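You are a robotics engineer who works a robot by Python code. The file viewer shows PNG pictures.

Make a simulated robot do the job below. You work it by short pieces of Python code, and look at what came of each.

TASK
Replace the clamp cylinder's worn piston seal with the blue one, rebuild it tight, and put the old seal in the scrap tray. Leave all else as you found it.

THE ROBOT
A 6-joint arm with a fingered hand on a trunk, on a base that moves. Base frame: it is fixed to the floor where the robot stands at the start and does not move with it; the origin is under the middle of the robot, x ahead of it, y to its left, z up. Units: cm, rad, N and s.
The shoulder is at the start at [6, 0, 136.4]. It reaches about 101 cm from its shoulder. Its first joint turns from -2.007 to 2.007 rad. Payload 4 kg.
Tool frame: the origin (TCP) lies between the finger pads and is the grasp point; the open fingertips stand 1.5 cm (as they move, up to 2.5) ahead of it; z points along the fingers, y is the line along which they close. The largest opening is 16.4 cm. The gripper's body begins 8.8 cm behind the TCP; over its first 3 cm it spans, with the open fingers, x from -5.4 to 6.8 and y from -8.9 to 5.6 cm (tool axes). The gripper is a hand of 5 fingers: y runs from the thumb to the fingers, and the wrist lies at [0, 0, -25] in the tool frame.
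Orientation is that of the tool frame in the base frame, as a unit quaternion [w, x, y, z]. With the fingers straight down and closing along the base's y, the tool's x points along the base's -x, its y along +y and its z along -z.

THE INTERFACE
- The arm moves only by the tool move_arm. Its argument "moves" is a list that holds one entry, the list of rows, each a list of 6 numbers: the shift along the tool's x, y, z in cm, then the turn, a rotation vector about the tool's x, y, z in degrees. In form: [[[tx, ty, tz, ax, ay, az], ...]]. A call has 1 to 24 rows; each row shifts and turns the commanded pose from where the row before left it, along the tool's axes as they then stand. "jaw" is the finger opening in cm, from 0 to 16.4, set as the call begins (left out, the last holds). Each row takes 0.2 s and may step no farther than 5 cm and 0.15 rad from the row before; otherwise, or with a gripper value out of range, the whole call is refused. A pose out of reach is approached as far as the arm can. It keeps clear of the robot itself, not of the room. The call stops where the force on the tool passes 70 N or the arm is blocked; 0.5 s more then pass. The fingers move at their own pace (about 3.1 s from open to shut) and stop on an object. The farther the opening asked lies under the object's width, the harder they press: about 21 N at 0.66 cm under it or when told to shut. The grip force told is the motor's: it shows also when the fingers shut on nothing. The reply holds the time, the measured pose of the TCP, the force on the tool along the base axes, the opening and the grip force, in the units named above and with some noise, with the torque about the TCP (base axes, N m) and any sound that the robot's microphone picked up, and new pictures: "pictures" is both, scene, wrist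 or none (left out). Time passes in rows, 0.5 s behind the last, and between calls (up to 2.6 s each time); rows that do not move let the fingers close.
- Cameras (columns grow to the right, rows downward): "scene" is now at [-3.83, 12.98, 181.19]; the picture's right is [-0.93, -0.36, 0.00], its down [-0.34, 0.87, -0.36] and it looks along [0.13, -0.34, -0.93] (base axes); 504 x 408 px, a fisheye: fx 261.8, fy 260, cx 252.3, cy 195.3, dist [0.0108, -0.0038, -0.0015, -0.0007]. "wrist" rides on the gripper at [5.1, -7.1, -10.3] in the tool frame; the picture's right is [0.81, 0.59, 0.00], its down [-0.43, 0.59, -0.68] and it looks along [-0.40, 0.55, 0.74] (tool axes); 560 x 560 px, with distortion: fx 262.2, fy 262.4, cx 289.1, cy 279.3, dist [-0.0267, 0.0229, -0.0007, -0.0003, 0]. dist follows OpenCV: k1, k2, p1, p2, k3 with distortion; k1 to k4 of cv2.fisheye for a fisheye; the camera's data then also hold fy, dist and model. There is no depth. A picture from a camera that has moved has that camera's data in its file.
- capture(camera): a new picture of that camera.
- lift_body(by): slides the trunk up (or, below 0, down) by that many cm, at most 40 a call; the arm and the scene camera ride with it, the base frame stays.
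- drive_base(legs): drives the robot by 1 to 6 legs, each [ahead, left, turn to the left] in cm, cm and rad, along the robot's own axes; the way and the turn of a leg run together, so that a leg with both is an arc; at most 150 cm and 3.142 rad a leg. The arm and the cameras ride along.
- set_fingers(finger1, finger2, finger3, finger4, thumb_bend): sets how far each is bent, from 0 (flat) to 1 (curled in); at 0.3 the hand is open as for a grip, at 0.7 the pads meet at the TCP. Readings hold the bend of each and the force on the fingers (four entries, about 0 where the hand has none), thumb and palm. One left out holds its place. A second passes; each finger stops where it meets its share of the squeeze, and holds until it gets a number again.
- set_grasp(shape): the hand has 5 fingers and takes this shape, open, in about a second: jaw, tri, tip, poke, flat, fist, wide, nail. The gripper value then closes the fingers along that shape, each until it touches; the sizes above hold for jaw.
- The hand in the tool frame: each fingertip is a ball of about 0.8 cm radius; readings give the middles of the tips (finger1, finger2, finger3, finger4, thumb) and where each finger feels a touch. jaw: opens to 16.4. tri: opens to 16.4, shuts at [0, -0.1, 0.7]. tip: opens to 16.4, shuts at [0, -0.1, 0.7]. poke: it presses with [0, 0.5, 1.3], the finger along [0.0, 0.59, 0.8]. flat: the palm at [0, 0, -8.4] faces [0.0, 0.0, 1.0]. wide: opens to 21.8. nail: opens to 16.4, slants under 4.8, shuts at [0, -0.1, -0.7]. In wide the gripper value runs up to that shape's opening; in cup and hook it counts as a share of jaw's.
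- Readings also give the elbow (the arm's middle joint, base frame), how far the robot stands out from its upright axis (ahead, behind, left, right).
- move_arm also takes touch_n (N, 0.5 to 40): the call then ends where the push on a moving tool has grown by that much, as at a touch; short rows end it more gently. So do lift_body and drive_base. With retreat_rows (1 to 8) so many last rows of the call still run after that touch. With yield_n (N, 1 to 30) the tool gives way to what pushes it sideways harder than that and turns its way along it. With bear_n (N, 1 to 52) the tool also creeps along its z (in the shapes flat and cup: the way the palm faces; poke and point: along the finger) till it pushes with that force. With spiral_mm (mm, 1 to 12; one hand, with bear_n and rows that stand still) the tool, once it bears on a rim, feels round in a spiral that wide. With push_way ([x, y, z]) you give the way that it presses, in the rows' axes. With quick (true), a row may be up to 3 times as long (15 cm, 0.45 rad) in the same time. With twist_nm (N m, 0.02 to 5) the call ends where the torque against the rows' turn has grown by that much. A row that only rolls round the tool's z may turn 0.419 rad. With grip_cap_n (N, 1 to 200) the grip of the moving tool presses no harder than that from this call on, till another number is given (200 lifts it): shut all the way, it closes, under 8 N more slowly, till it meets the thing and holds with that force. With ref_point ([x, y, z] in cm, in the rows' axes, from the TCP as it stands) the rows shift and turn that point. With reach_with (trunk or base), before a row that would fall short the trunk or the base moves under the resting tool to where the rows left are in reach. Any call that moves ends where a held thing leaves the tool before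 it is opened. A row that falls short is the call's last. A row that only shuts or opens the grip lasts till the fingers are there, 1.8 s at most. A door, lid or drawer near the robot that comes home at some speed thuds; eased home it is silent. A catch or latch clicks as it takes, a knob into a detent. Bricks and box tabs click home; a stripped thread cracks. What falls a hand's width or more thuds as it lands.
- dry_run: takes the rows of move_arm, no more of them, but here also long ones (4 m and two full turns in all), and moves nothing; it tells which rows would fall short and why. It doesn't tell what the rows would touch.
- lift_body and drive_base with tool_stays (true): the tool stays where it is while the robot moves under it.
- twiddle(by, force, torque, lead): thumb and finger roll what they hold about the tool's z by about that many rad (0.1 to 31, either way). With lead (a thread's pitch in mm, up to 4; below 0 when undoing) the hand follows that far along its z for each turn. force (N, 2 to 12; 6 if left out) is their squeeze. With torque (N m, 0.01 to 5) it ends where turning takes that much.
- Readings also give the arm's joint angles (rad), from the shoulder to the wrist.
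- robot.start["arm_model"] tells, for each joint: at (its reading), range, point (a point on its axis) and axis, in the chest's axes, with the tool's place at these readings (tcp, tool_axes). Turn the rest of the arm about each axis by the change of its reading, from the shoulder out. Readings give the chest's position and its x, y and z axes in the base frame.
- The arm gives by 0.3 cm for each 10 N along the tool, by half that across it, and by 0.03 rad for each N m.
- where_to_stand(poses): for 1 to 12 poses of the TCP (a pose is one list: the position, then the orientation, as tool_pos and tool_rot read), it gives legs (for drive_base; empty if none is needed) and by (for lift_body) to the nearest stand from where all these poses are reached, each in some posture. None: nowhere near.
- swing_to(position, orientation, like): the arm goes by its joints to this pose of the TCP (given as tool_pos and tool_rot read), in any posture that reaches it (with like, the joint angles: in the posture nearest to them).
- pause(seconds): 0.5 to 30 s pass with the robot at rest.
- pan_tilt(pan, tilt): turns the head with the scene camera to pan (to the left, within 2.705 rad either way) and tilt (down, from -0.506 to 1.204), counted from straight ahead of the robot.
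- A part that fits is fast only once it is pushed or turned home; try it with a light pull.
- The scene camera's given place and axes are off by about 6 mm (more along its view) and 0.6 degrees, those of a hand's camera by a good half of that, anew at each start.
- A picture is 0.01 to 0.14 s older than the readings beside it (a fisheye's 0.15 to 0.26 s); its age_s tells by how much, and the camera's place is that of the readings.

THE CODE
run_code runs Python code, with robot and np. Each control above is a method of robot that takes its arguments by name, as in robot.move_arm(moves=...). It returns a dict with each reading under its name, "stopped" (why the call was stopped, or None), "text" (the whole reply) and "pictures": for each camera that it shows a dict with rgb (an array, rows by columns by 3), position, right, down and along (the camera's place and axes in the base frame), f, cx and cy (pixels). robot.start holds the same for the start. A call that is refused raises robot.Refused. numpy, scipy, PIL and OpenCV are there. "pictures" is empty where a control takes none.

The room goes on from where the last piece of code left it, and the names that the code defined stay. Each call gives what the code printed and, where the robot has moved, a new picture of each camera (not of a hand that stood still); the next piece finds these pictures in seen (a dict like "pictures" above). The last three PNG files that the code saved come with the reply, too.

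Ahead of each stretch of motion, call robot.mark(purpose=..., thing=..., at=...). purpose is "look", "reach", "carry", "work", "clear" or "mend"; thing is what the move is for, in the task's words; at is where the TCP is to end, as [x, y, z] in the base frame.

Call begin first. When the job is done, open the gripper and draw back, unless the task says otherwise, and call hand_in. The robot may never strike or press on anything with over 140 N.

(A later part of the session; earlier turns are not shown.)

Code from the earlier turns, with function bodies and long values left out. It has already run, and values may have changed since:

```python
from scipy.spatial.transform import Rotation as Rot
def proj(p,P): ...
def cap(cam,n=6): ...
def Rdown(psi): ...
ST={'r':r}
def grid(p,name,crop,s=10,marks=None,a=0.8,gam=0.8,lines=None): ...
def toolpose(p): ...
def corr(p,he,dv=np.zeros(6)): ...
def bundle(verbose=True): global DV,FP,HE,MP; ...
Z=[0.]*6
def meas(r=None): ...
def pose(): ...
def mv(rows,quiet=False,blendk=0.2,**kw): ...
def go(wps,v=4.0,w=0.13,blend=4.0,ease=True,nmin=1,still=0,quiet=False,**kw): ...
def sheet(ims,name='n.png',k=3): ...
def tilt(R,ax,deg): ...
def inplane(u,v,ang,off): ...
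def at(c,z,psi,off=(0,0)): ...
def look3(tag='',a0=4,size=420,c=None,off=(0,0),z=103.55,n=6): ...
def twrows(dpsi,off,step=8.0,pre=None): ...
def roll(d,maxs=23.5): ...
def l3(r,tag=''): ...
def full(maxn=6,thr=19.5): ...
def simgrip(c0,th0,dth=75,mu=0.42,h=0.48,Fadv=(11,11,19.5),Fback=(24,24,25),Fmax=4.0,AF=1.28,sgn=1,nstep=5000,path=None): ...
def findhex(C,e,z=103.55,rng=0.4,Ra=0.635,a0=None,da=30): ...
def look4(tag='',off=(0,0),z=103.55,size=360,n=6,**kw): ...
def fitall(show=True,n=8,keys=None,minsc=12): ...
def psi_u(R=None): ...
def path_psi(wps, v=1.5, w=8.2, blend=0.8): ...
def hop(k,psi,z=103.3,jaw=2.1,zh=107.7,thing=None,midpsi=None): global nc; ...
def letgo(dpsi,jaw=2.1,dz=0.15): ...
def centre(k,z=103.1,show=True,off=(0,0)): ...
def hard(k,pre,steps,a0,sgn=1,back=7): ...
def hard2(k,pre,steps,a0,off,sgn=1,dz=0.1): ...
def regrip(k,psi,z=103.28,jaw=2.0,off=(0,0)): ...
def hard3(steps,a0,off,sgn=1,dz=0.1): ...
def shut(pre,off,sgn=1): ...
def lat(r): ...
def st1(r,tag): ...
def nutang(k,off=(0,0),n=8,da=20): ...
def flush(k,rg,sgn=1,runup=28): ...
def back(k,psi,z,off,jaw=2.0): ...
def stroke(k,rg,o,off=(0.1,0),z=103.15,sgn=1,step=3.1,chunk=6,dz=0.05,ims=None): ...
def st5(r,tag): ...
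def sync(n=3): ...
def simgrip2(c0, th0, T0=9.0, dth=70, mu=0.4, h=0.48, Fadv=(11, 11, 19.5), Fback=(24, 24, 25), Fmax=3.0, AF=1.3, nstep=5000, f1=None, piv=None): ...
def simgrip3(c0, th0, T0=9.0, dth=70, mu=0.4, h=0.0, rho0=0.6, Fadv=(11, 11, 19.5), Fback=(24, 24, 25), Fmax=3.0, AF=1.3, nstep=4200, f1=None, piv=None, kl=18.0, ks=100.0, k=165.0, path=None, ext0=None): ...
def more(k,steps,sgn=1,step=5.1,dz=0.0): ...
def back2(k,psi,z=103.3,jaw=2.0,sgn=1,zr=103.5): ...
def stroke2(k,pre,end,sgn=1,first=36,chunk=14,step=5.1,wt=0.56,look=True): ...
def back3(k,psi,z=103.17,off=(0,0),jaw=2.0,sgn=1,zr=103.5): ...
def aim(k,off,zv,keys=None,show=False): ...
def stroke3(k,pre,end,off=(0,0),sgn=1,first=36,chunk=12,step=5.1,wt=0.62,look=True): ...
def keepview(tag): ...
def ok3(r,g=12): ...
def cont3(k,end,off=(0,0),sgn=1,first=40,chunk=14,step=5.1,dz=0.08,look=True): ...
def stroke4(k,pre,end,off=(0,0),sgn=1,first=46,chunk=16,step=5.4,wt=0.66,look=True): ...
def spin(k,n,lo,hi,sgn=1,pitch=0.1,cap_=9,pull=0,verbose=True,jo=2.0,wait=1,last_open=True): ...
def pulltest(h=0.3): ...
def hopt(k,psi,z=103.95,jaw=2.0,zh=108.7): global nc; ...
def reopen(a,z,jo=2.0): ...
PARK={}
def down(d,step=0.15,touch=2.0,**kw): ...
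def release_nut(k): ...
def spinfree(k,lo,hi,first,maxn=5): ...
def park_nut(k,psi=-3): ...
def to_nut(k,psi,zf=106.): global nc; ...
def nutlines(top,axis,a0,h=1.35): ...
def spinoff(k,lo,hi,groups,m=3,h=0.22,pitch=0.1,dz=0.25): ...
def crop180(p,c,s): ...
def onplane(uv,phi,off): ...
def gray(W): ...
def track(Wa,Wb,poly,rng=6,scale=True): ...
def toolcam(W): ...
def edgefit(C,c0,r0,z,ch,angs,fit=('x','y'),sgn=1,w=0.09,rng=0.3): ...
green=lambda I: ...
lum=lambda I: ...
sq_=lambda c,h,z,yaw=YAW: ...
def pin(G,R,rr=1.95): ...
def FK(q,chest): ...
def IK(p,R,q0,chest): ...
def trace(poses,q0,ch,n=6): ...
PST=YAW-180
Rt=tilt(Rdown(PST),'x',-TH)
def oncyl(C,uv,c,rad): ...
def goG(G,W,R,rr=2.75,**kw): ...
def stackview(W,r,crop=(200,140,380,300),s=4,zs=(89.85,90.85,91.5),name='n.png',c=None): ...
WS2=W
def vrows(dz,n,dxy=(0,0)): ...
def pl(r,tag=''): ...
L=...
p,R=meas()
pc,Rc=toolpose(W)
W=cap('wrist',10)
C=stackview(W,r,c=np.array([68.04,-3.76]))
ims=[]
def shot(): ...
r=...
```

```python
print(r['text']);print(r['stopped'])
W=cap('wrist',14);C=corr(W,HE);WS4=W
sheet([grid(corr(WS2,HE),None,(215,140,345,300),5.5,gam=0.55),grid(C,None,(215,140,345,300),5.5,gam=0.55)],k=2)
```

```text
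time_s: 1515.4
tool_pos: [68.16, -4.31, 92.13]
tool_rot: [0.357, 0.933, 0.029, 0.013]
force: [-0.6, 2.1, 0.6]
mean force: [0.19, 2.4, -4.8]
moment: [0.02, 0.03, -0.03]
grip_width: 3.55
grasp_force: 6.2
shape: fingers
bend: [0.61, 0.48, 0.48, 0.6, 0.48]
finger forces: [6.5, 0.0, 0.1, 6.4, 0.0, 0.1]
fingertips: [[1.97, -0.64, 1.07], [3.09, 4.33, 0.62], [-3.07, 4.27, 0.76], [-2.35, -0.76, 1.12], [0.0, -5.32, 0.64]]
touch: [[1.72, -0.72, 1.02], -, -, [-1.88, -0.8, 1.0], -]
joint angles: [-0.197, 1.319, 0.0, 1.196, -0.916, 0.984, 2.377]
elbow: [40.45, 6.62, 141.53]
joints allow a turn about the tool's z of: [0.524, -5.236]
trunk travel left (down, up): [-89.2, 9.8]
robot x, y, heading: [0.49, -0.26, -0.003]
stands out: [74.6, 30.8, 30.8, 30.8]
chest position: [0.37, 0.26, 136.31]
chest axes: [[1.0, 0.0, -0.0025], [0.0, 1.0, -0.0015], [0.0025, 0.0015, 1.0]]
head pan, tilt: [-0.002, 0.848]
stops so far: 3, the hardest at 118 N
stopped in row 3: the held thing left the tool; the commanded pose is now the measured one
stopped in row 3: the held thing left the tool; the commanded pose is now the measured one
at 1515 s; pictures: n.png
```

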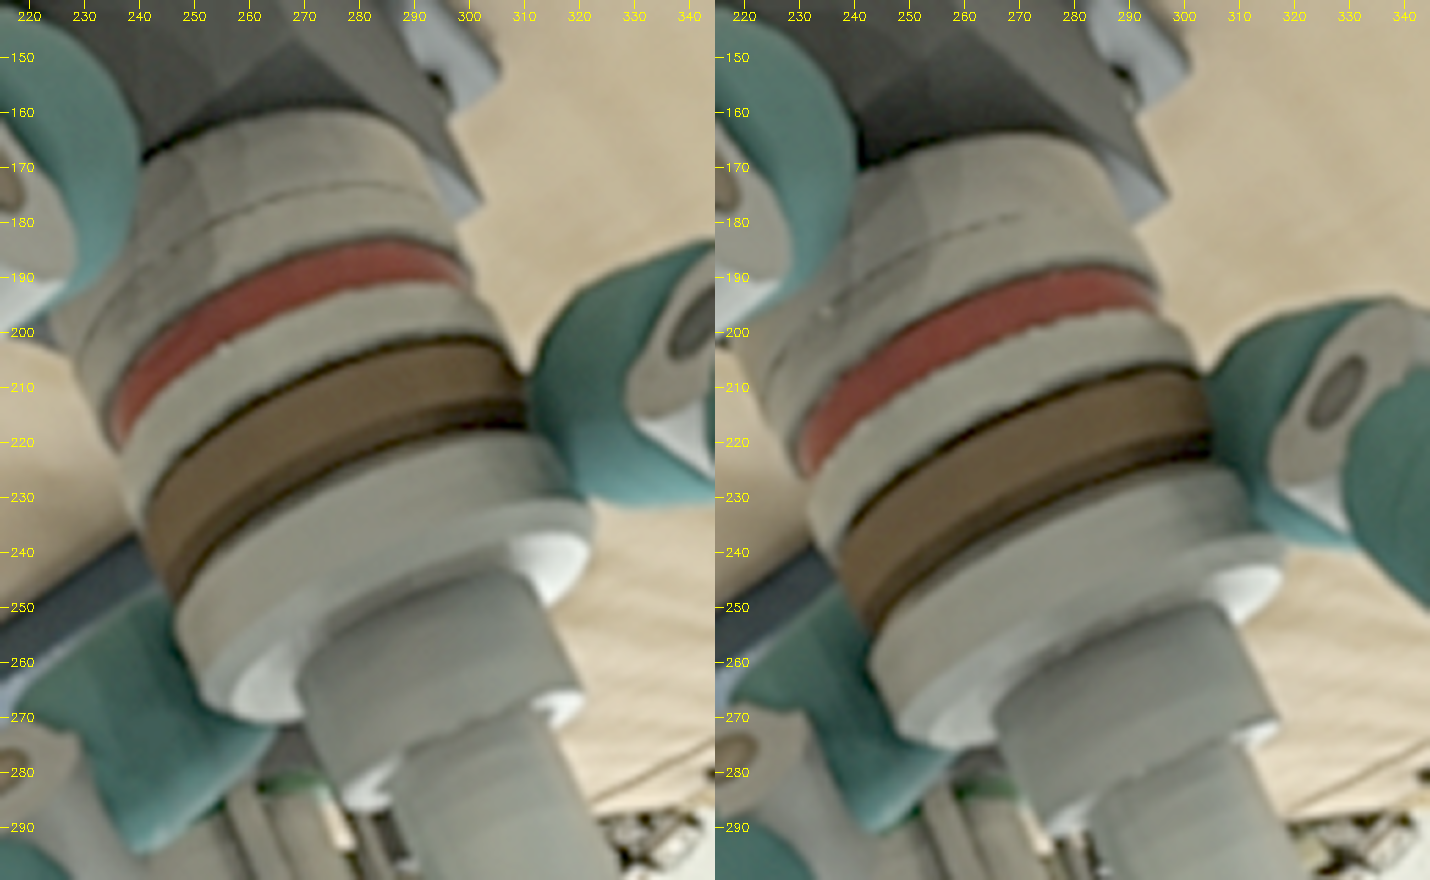

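```python
ims=[]
r=mv(vrows(0.6,1,(0,-0.08))+[Z]*2,blendk=0,quiet=True);pl(r,'pull');print(r['force'],r['stopped'])
W=cap('wrist',12);C=corr(W,HE)
sheet([grid(corr(WS4,HE),None,(215,130,345,300),5.5,gam=0.55),grid(C,None,(215,130,345,300),5.5,gam=0.55)],k=2)
```

```text
pull t 1516.2 z 92.63 F [-0.58, 1.58, -4.94] ff 6.6 6.3 tips [[70.27, -4.67, 91.43], [66.02, -4.85, 91.38]] touch [[69.95, -4.36, 91.38], [66.36, -4.68, 91.37]] stopped in row 3: the held thing left the tool; the commande
[-0.8, 2.3, -1.7] stopped in row 3: the held thing left the tool; the commanded pose is now the measured one
at 1516 s; pictures: scene, wrist, n.png
```

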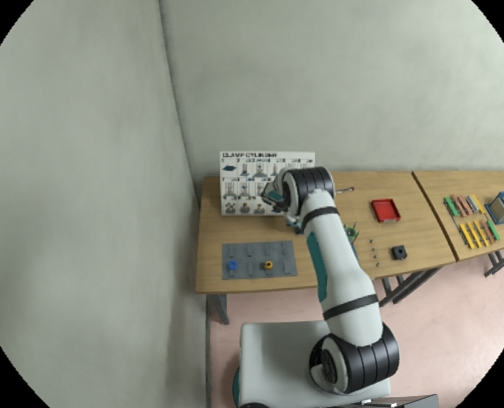

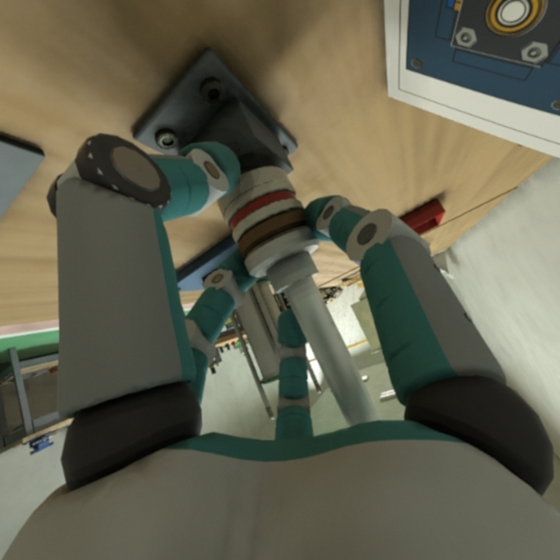

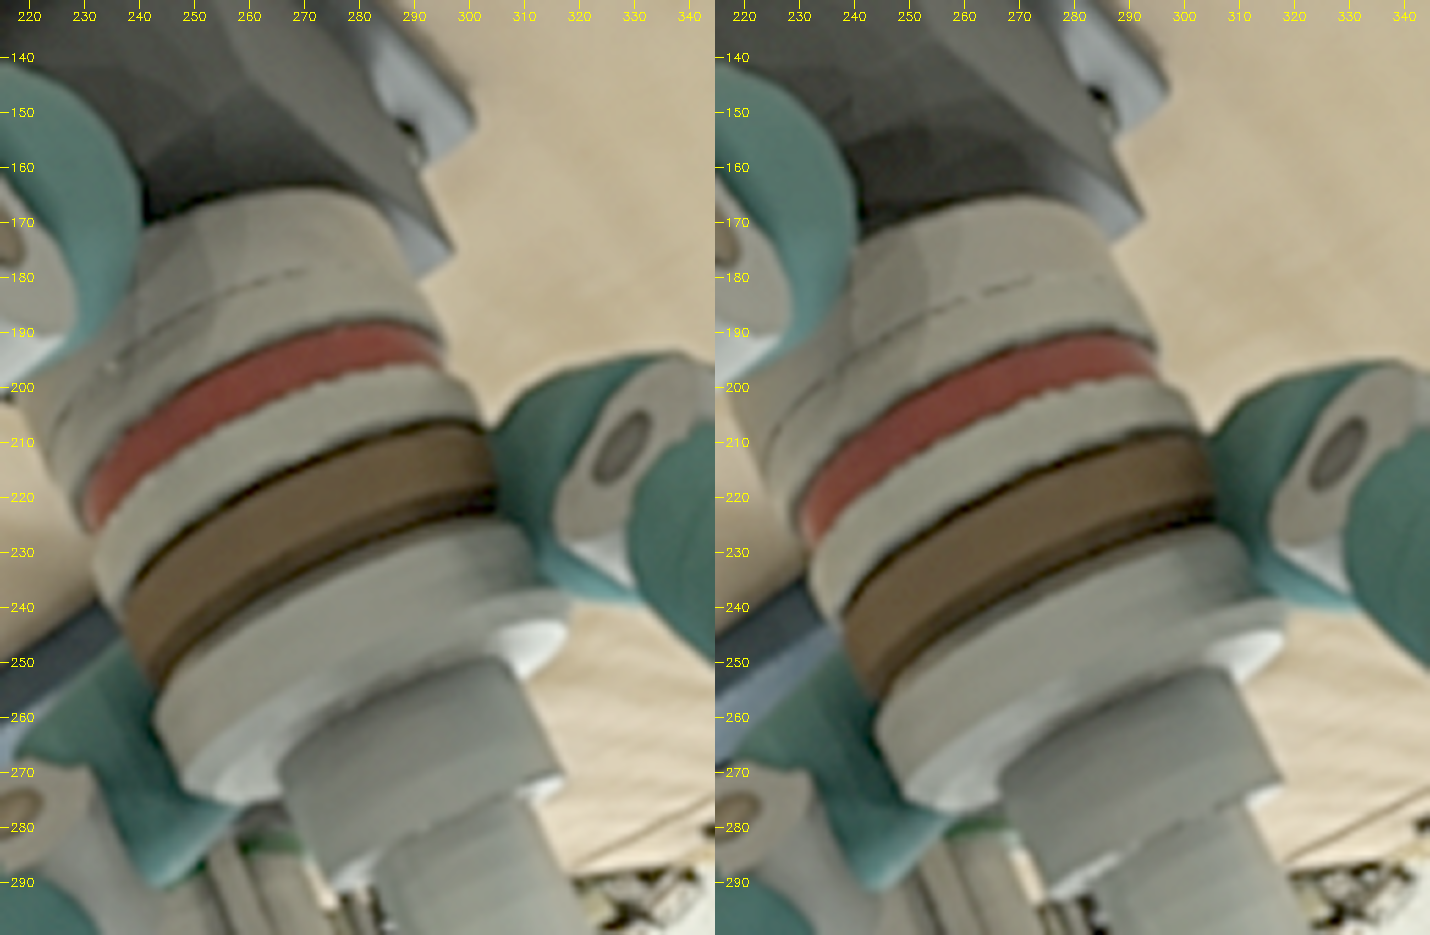

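```python
def Fm(r): return np.array(r.get('mean force',r['force']))
r=mv(vrows(-0.6,2,(0,0.15))+[Z],blendk=0,quiet=True);pl(r,'down')
for i in range(5):
    r=mv(vrows(0.0,1,(0,-0.2)),blendk=0,quiet=True);pl(r,'side')
    if r['force'][1]>4.6: break
W0=cap('wrist',6)
r=mv(vrows(0.7,1,(0,-0.2))+[Z]*2,blendk=0,quiet=True);pl(r,'pull');print(r['force'],r['stopped'])
W=cap('wrist',12);C=corr(W,HE)
sheet([grid(corr(W0,HE),None,(215,130,345,300),5.5,gam=0.55),grid(C,None,(215,130,345,300),5.5,gam=0.55)],k=2)
```

```text
down t 1517.2 z 91.96 F [-0.4, 0.6, 0.4] ff 6.7 6.4 tips [[70.12, -4.37, 90.76], [65.87, -4.55, 90.71]] touch [[69.88, -4.23, 90.77], [66.33, -4.42, 90.72]] 
side t 1517.6 z 92.11 F [-0.4, 2.6, 0.5] ff 6.6 6.4 tips [[70.18, -4.47, 90.91], [65.93, -4.65, 90.86]] touch [[69.82, -4.25, 90.91], [66.42, -4.52, 90.84]] 
side t 1518.3 z 92.13 F [0.3, 0.9, 1.5] ff 1.9 1.8 tips [[69.62, -4.63, 91.15], [66.58, -4.91, 91.09]] touch [[69.6, -4.39, 91.26], [66.73, -4.52, 91.11]] 
   >> heard: pop
side t 1519.0 z 92.08 F [1.8, 1.2, 2.9] ff 3.6 3.6 tips [[69.17, -5.05, 91.35], [67.04, -5.04, 91.39]] touch [[69.11, -5.26, 90.62], [67.09, -5.2, 90.63]] 
side t 1519.7 z 92.03 F [0.4, 5.4, 1.6] ff 4.0 0.6 tips [[68.79, -5.13, 91.66], [67.57, -5.2, 91.57]] touch [[68.46, -4.71, 91.68], [66.42, -3.92, 92.82]] 
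pull t 1520.7 z 92.62 F [0.35, 4.26, -2.15] ff 0.4 0.5 tips [[68.51, -5.37, 92.33], [67.42, -5.4, 92.49]] touch [[69.61, -3.91, 93.69], [66.11, -3.84, 93.85]] 
[-0.4, 4.0, -2.2] None
at 1521 s; pictures: scene, wrist, n.png
```

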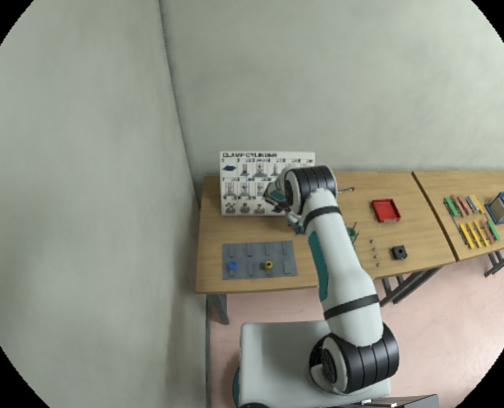

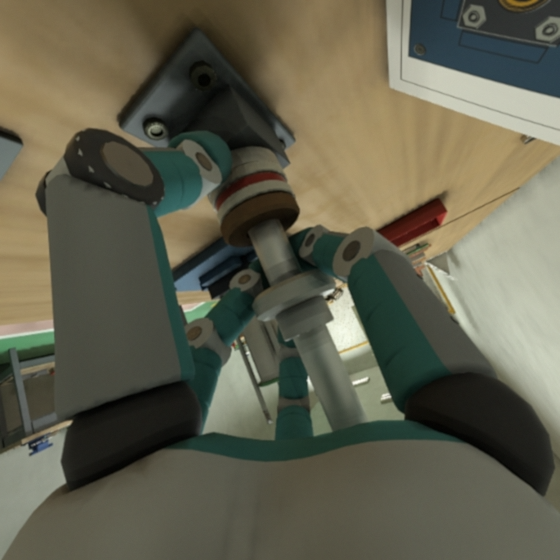

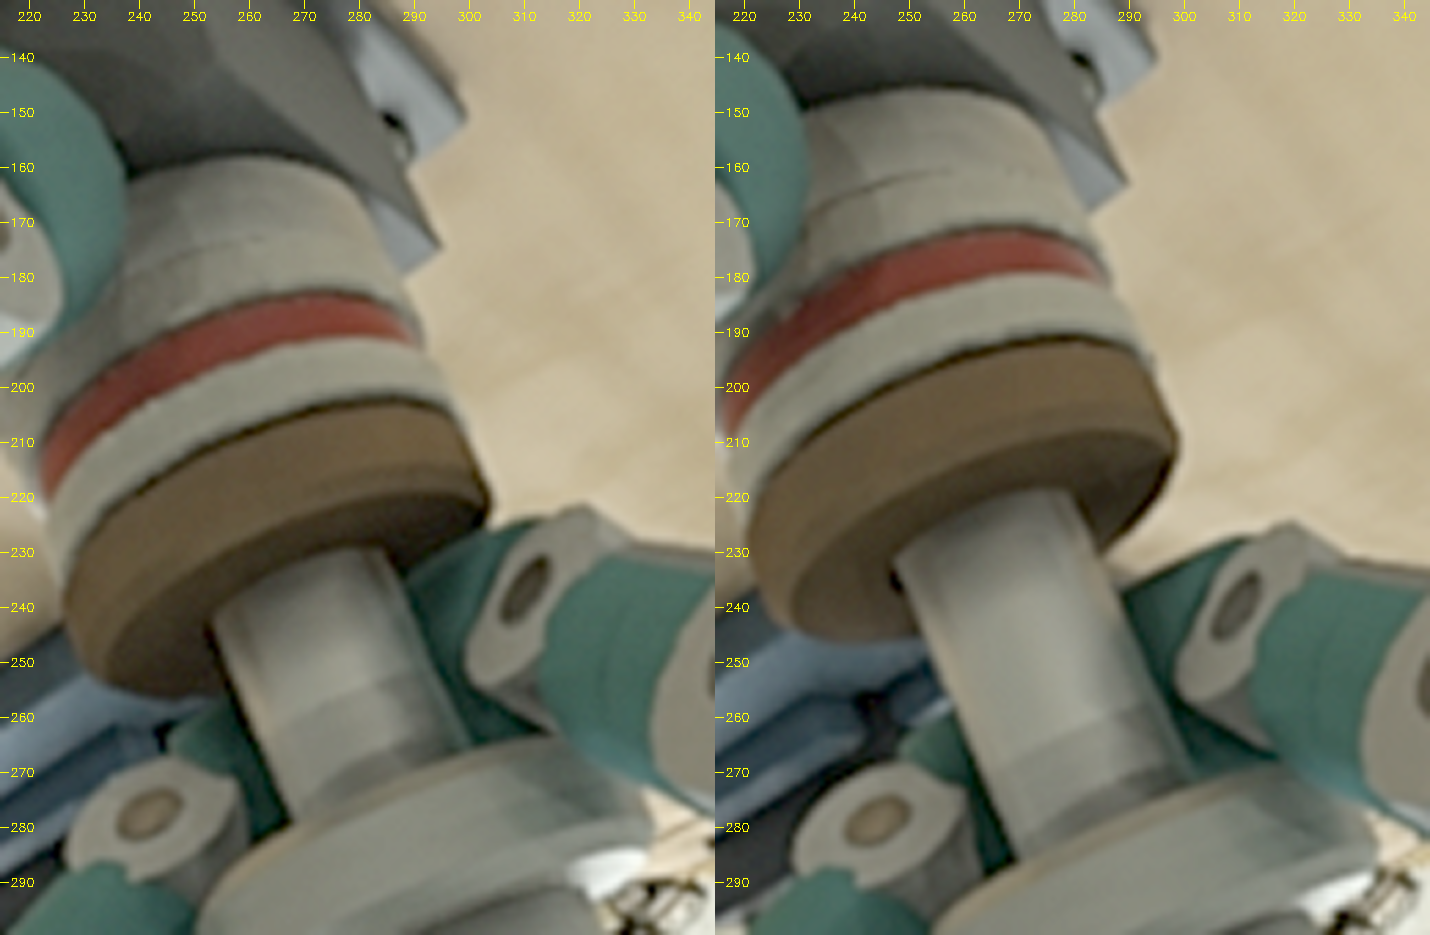

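```python
print(r['finger forces'],r['touch'],r['bend'],r['fingertips'][4],pose()[0])
robot.mark(purpose='mend',thing='piston top (grey sleeve)',at=[68.12,-3.75,92.5])
r=mv(vrows(0,1,(0,0.35)),blendk=0,quiet=True);pl(r,'ease')
r=robot.set_fingers(finger1=0.66,finger4=0.66);ST['r']=r;pl(r,'open');print(r['bend'],r['finger forces'])
W0=cap('wrist',6)
r=go([((68.1,-3.8,92.75),Rt)],v=0.4,quiet=True,touch_n=6);pl(r,'back');print(r['bend'],r['finger forces'],r['fingertips'][4])
W=cap('wrist',8);C=corr(W,HE)
sheet([grid(corr(W0,HE),None,(200,130,370,340),4.2,gam=0.55),grid(C,None,(200,130,370,340),4.2,gam=0.55)],k=2)
```

```text
[0.4, 0.1, 0.0, 0.5, 4.8, 0.1] [[1.6, -0.1, -1.51], None, None, [-1.89, -0.2, -1.82], [0.1, -5.32, 1.15]] [0.72, 0.48, 0.48, 0.72, 0.46] [0.02, -5.83, 0.71] [68.32 -5.3  92.73]
ease t 1521.2 z 92.63 F [0.0, 1.7, -2.9] ff 0.3 0.8 tips [[68.52, -5.19, 92.34], [67.72, -5.36, 92.48]] touch [[69.77, -3.67, 93.84], [66.18, -3.75, 93.85]] 
open t 1522.2 z 92.79 F [-0.38, 1.91, -1.18] ff 0.1 0.2 tips [[69.47, -4.77, 92.12], [66.52, -5.1, 92.3]] touch [None, None] 
[0.67, 0.48, 0.48, 0.67, 0.47] [0.1, 0.0, 0.0, 0.2, 2.2, 0.0]
back t 1523.5 z 92.74 F [0.2, -1.3, -0.8] ff 0.8 0.3 tips [[69.45, -3.83, 92.21], [66.5, -4.07, 92.22]] touch [[69.01, -3.78, 92.38], [66.83, -3.86, 92.42]] 
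[0.67, 0.48, 0.48, 0.67, 0.48] [0.8, 0.0, 0.0, 0.3, 0.0, 0.1] [-0.05, -5.36, 0.72]
at 1524 s; pictures: scene, wrist, n.png
```

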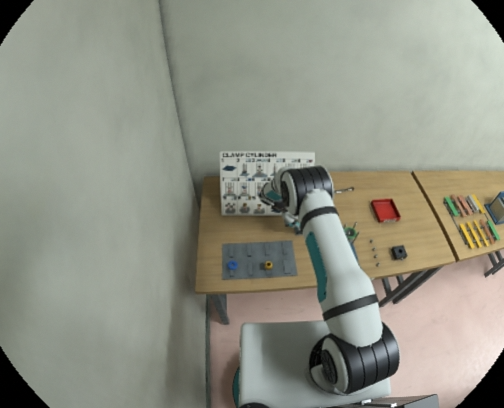

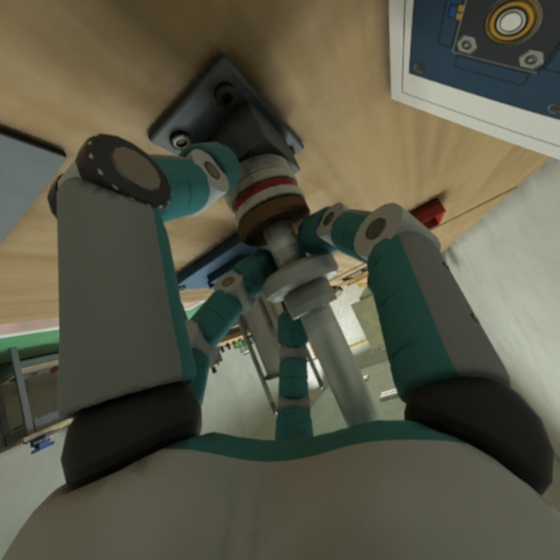

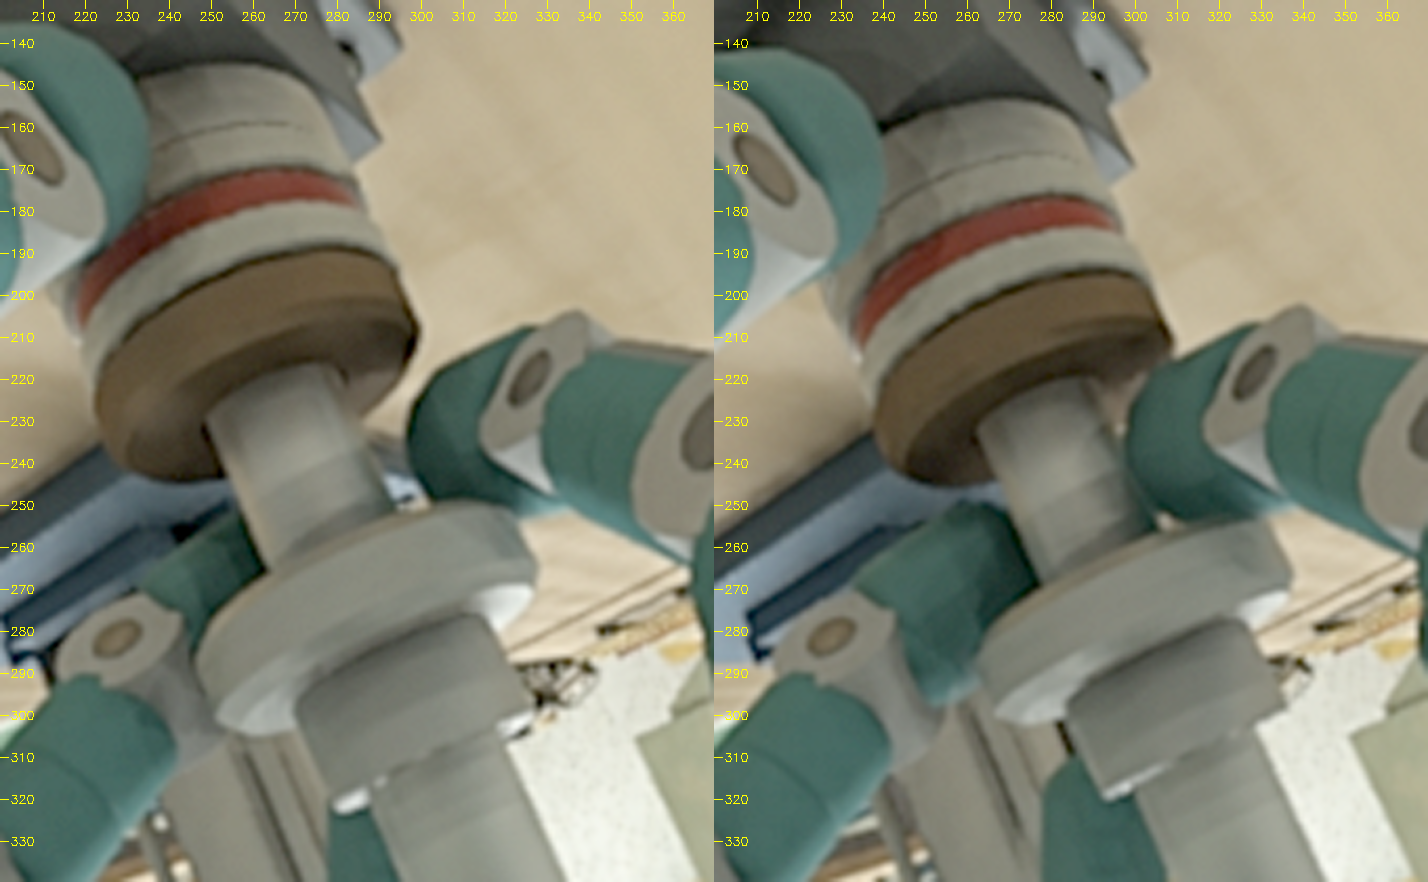

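```python
r=mv(vrows(-0.4,2),blendk=0,quiet=True,grip_cap_n=13);pl(r,'low')
for i in range(3):
    r=robot.set_fingers(finger1=0.575,finger4=0.575);ST['r']=r;pl(r,'open')
    if max(r['bend'][0],r['bend'][3])<0.59: break
W=cap('wrist',8);C=stackview(W,r,c=np.array([68.04,-3.76]))
```

```text
low t 1524.5 z 92.63 F [-1.0, -0.4, 0.0] ff 0.3 0.9 tips [[69.47, -3.8, 91.9], [66.53, -4.03, 92.05]] touch [[68.71, -3.72, 91.99], [66.93, -3.75, 92.34]] stopped in row 2: the held thing left the tool; the commande
open t 1525.8 z 92.65 F [-0.17, -0.02, -0.24] ff 0.1 0.1 tips [[70.5, -3.39, 91.76], [65.32, -3.83, 91.89]] touch [None, None] 
open t 1526.7 z 92.65 F [-0.16, -0.03, 0.14] ff 0.0 0.0 tips [[71.26, -3.04, 91.5], [64.63, -3.56, 91.35]] touch [None, None] 
pc [67.88 -3.81 92.65] tips [[71.14, -3.12, 91.5], [64.51, -3.63, 91.36], [67.63, -0.31, 88.53]]
at 1527 s; pictures: scene, wrist, n.png
```

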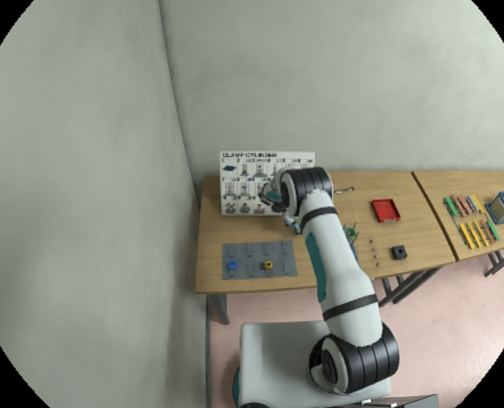

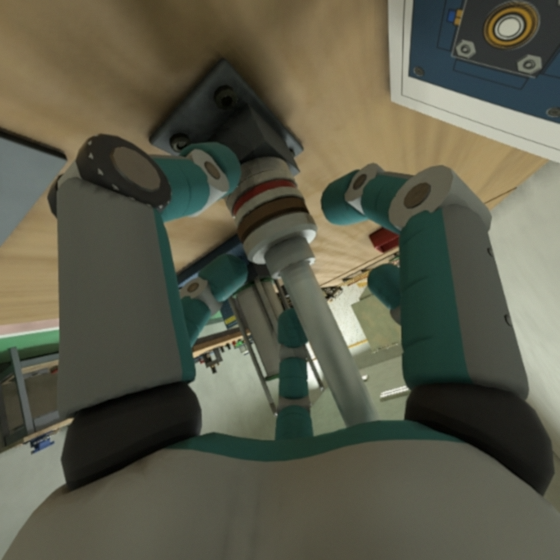

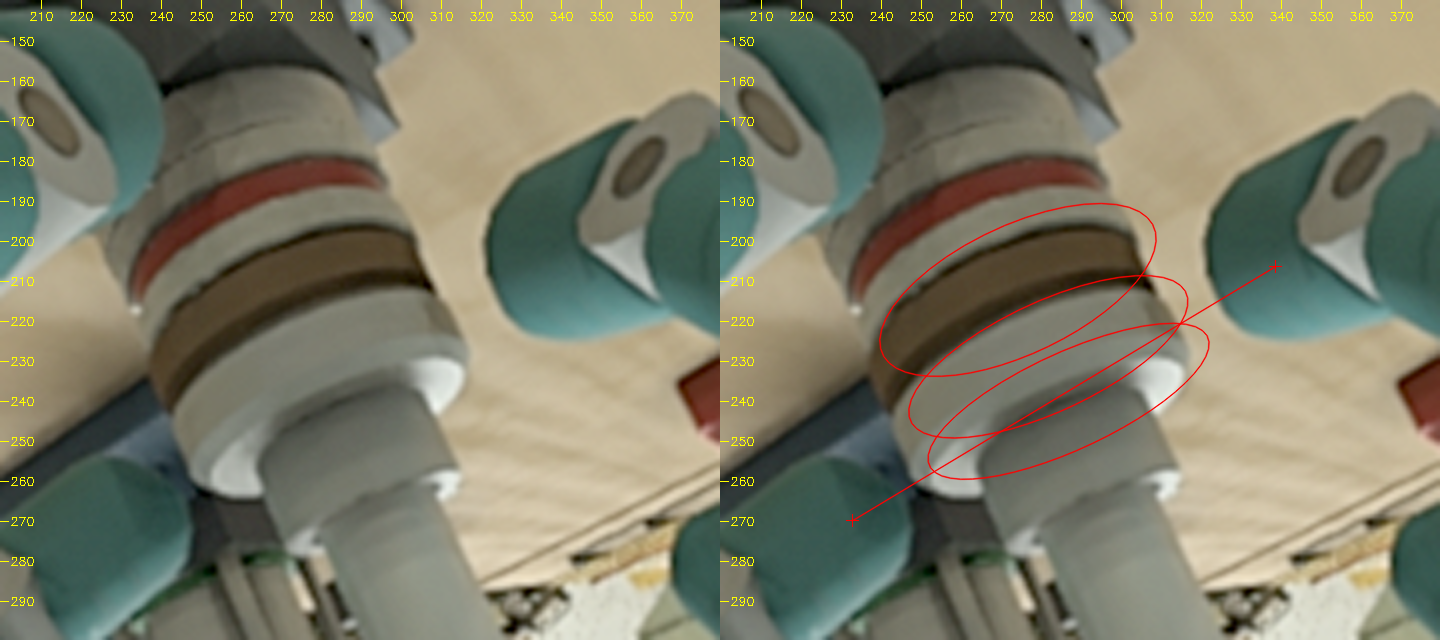

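```python
for i in range(4):
    r=robot.set_fingers(finger1=0.68,finger4=0.68);ST['r']=r;pl(r)
    if min(r['finger forces'][0],r['finger forces'][3])>2.8: break
W0=cap('wrist',6);print(pose()[0])
robot.mark(purpose='work',thing='piston top (slide it up the rod)',at=[68.0,-3.85,107.0])
r=mv(vrows(0.5,2)+vrows(0.7,2),blendk=0,quiet=True,touch_n=2.5);pl(r,'lift')
W=cap('wrist',8);C=corr(W,HE)
sheet([grid(corr(W0,HE),None,(200,120,370,320),4.2,gam=0.55),grid(C,None,(200,120,370,320),4.2,gam=0.55)],k=2)
```

```text
t 1528.0 z 92.66 F [-0.15, -0.15, -0.01] ff 0.8 0.8 tips [[70.73, -3.57, 91.46], [65.43, -3.86, 91.47]] touch [[69.91, -3.64, 91.46], [66.08, -3.87, 91.45]] 
 t 1528.9 z 92.69 F [0.16, 0.86, 1.11] ff 2.7 3.0 tips [[70.5, -3.76, 91.35], [65.49, -4.08, 91.21]] touch [[69.81, -3.82, 91.23], [66.07, -4.03, 91.16]] 
 t 1529.8 z 92.68 F [-0.03, 1.61, 0.89] ff 4.5 4.5 tips [[70.55, -3.86, 91.37], [65.62, -4.07, 91.33]] touch [[70.01, -3.82, 91.44], [66.24, -4.07, 91.36]] 
[67.98 -3.75 92.63]
lift t 1530.9 z 93.88 F [-0.4, 0.9, -0.7] ff 4.3 4.3 tips [[70.38, -3.81, 92.57], [65.49, -3.89, 92.49]] touch [[69.73, -3.76, 92.61], [66.08, -3.82, 92.52]]
at 1531 s; pictures: scene, wrist, n.png
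```

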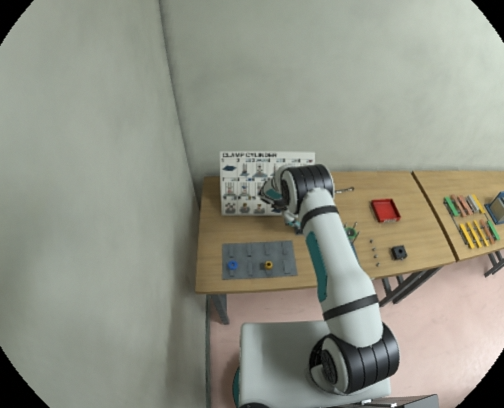

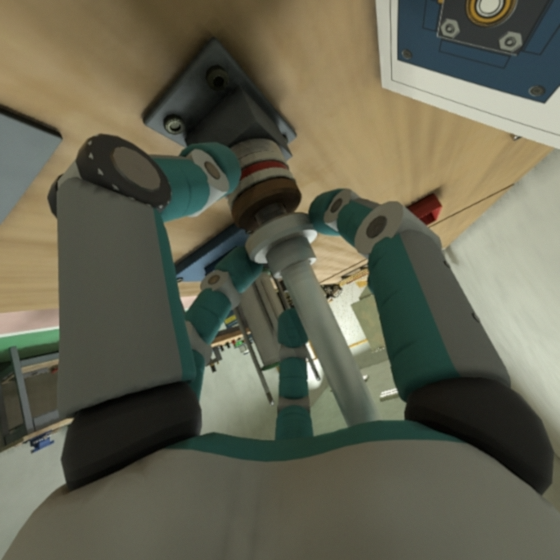

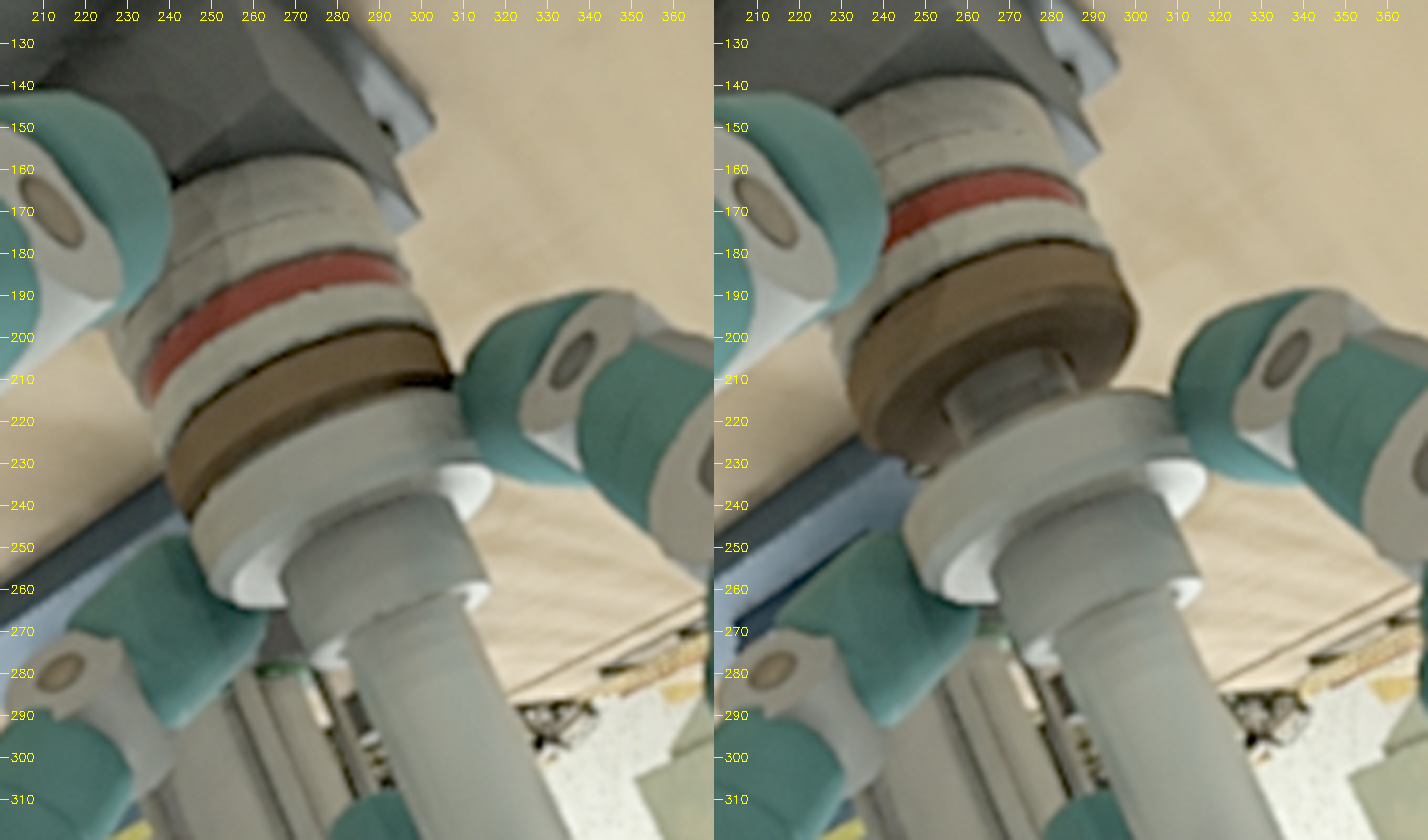

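```python
r=mv(vrows(1.0,2,(0.03,0.1))+vrows(6.0,10),blendk=0,quiet=True,touch_n=2.5);pl(r,'lift')
if not r['stopped']:
    r=mv(vrows(6.6,11),blendk=0,quiet=True,touch_n=2.5);pl(r,'lift')
W=cap('wrist',8);C=corr(W,HE);WS5=W
grid(C,'a.png',(170,60,370,320),4.2,gam=0.55);
```

```text
lift t 1534.1 z 100.92 F [0.0, 0.2, -0.5] ff 4.0 4.1 tips [[70.5, -3.78, 99.61], [65.61, -3.86, 99.53]] touch [[69.91, -3.75, 99.64], [66.18, -3.87, 99.47]] 
lift t 1537.1 z 107.56 F [-0.4, 0.2, -1.4] ff 4.1 4.1 tips [[70.48, -3.71, 106.25], [65.59, -3.79, 106.17]] touch [[69.88, -3.62, 106.25], [66.26, -3.77, 106.16]]
at 1537 s; pictures: scene, wrist, a.png
```

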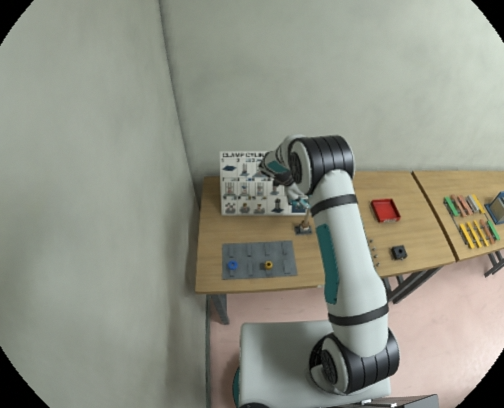

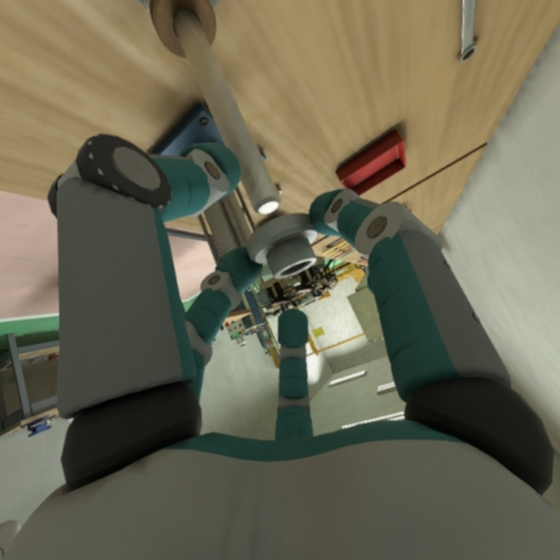

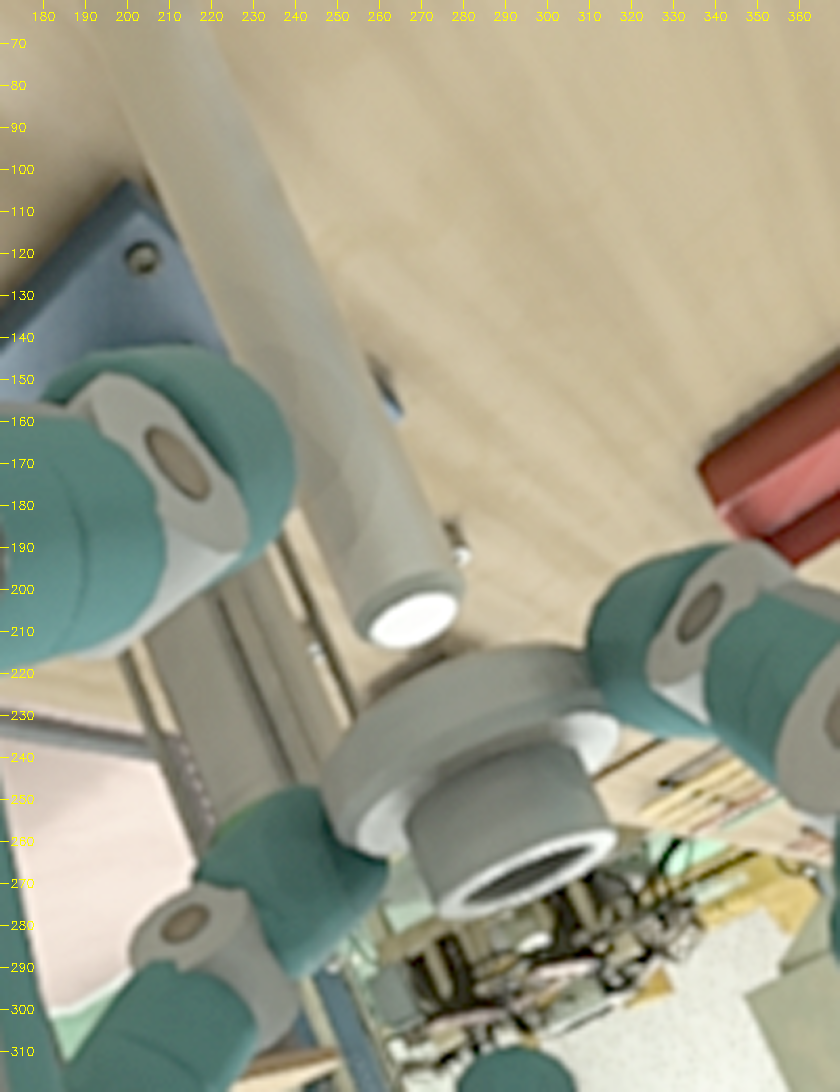

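```python
Rv=tilt(Rdown(PST),'x',-3)
robot.mark(purpose='carry',thing='piston top (grey sleeve)',at=[67.3,13.0,87.3])
p,R=pose()
r=go([((p[0],p[1]+6,107.8),tilt(Rdown(PST),'x',-38)),((67.3,13,103),tilt(Rdown(PST),'x',-22)),((67.3,13,92),Rv),((67.3,13,88.4),Rv)],v=2.6,w=0.1,blend=3,quiet=True);pl(r,'over')
W0=cap('wrist',6)
if not r['stopped']:
    r=down(1.4,step=0.15,touch=1.5);pl(r,'down');print(r['finger forces'])
W=cap('wrist',8);C=corr(W,HE)
sheet([grid(corr(W0,HE),None,(200,150,370,320),4.2,gam=0.55),grid(C,None,(200,150,370,320),4.2,gam=0.55)],k=2)
```

```text
over t 1540.4 z 88.41 F [0.2, 0.3, -1.0] ff 4.1 4.1 tips [[69.5, 13.79, 87.16], [64.64, 13.7, 87.3]] touch [[68.95, 13.77, 87.19], [65.28, 13.57, 87.3]] 
down t 1542.7 z 87.54 F [-0.8, -0.4, 0.2] ff 3.5 3.4 tips [[69.67, 13.94, 86.41], [64.92, 13.78, 86.45]] touch [[69.1, 13.88, 86.4], [65.37, 13.79, 86.46]] stopped in row 9: the force on the tool changed by as much a
[3.5, 0.1, 0.0, 3.4, 0.0, 0.0]
at 1543 s; pictures: scene, wrist, n.png
```

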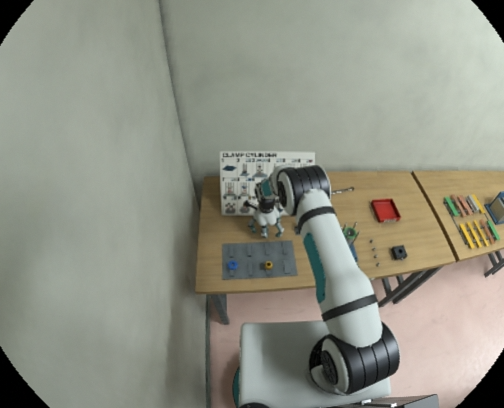

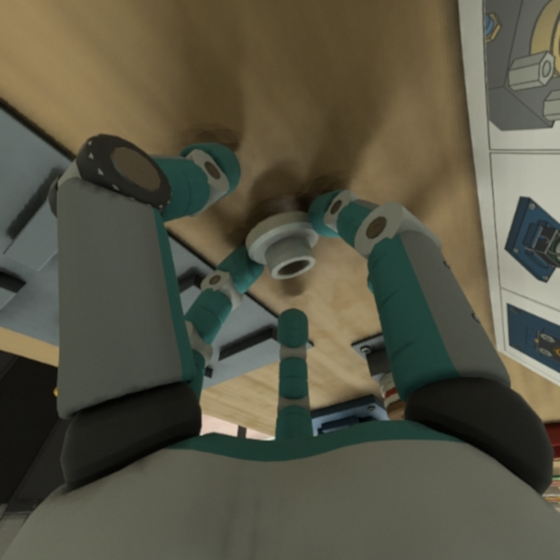

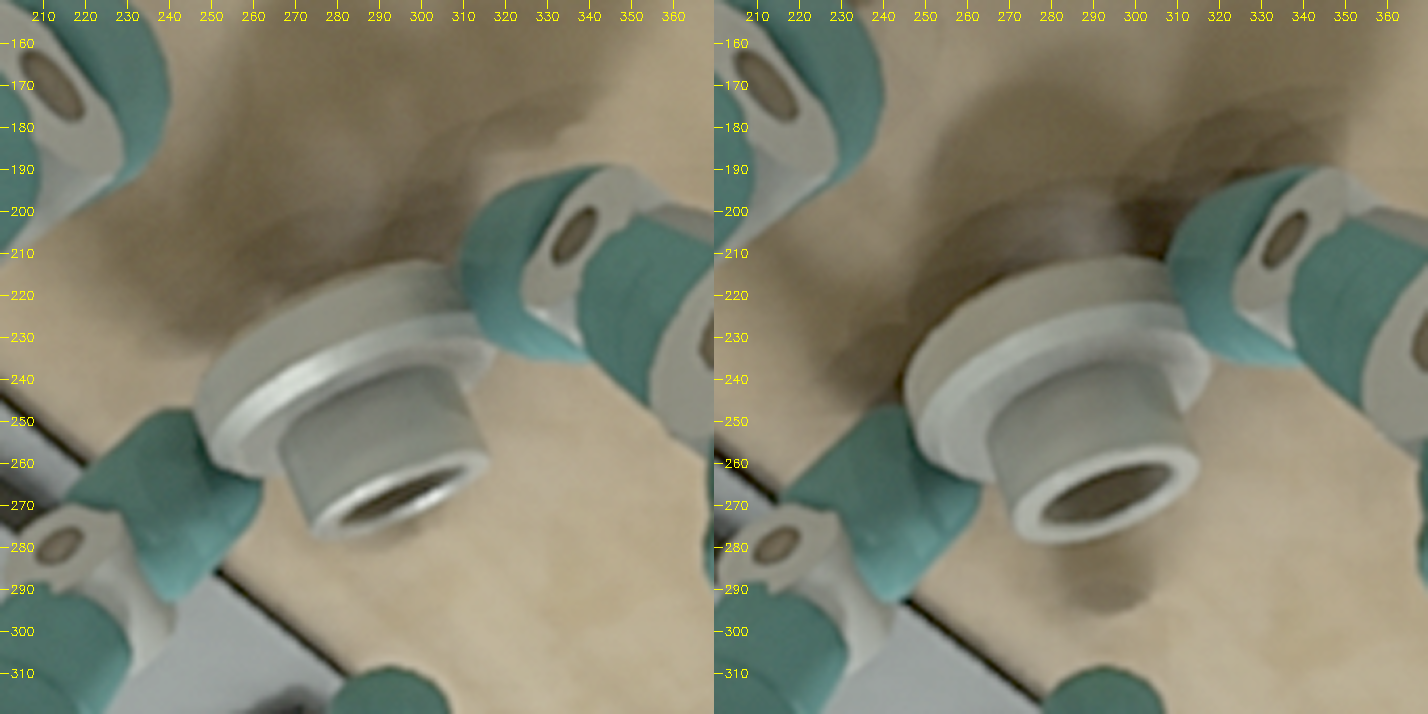

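```python
r=mv(vrows(-0.33,2,(0,0.2)),blendk=0,quiet=True,touch_n=5);pl(r,'down')
robot.mark(purpose='clear',thing='piston top (grey sleeve)',at=[67.3,13.2,92.0])
for i in range(2):
    r=robot.set_fingers(finger1=0.56,finger4=0.56);ST['r']=r;pl(r,'open')
    if max(r['bend'][0],r['bend'][3])<0.585: break
W=cap('wrist',10);C=corr(W,HE);WSL=W
grid(C,'a.png',(200,150,370,320),5,gam=0.55);
```

```text
down t 1543.4 z 87.24 F [0.0, 0.0, 0.1] ff 3.6 3.6 tips [[69.59, 14.08, 86.11], [64.84, 13.92, 86.16]] touch [[69.06, 14.02, 86.19], [65.27, 13.86, 86.13]] 
open t 1544.7 z 87.23 F [0.09, -0.11, 0.16] ff 0.0 0.0 tips [[70.38, 14.52, 86.15], [63.93, 14.27, 86.23]] touch [None, None]
at 1545 s; pictures: scene, wrist, a.png
```

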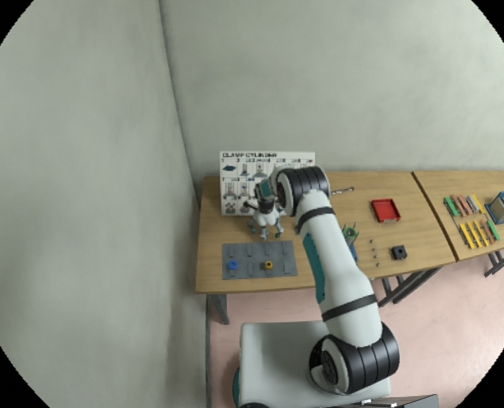

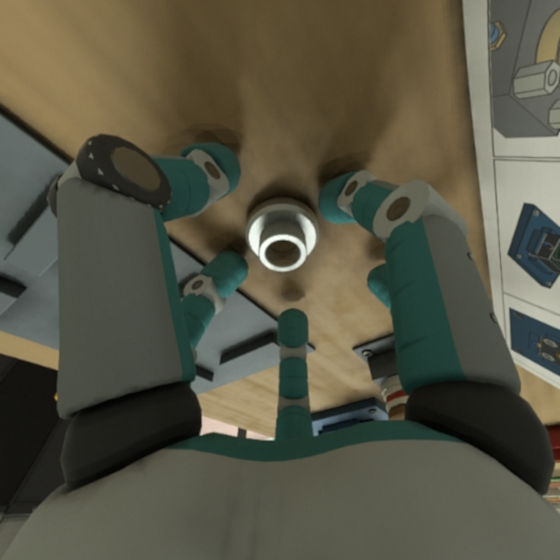

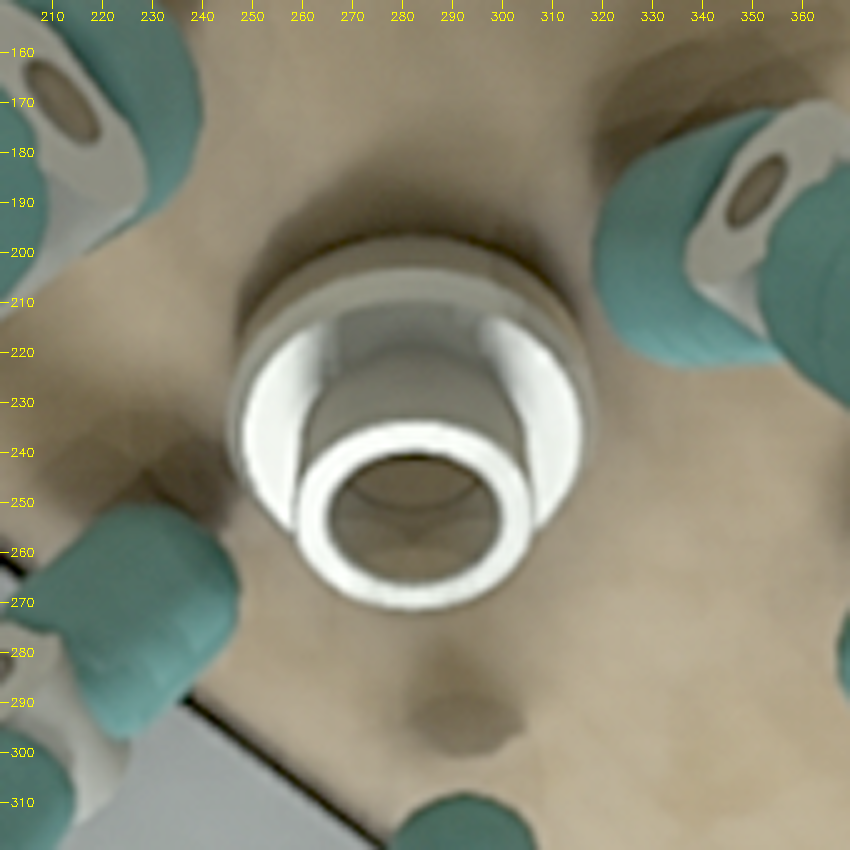

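```python
PARK['sleeve']=dict(W=WSL);x,s=edgefit(C,(67.2,13.9),0.87,87.2,lum,np.r_[0:360:8],fit=('x','y','r'),rng=0.5);print(x,s,toolpose(WSL)[0],pose()[0]);PARK['sleeve']['c']=x[:2]
robot.mark(purpose='reach',thing='worn piston seal',at=[68.05,-3.72,91.6])
p,R=pose()
wps=[((p[0],p[1],90.5),R),((67.7,10,94.5),tilt(Rdown(PST),'x',-28)),((68.05,3.5,95.5),Rt),((68.05,-3.7,95.0),Rt),((68.05,-3.72,91.65),Rt)]
r=go(wps,v=2.0,w=0.12,blend=1.5,still=1,quiet=True);pl(r,'at')
W=cap('wrist',10);C=stackview(W,r,c=np.array([68.04,-3.76]),zs=(87.55,89.85,90.5))
```

```text
[67.133 14.099  0.881] 1.0 [67.30372704 13.30517172 87.24998931] [67.34 13.45 87.21]
at t 1548.3 z 91.61 F [-0.3, -0.1, 0.1] ff 0.0 0.0 tips [[71.4, -3.0, 90.31], [64.46, -3.61, 90.35]] touch [None, None] 
pc [67.93 -3.8  91.59] tips [[71.37, -3.06, 90.29], [64.43, -3.68, 90.34], [67.65, -0.3, 87.48]]
at 1548 s; pictures: scene, wrist, n.png
```

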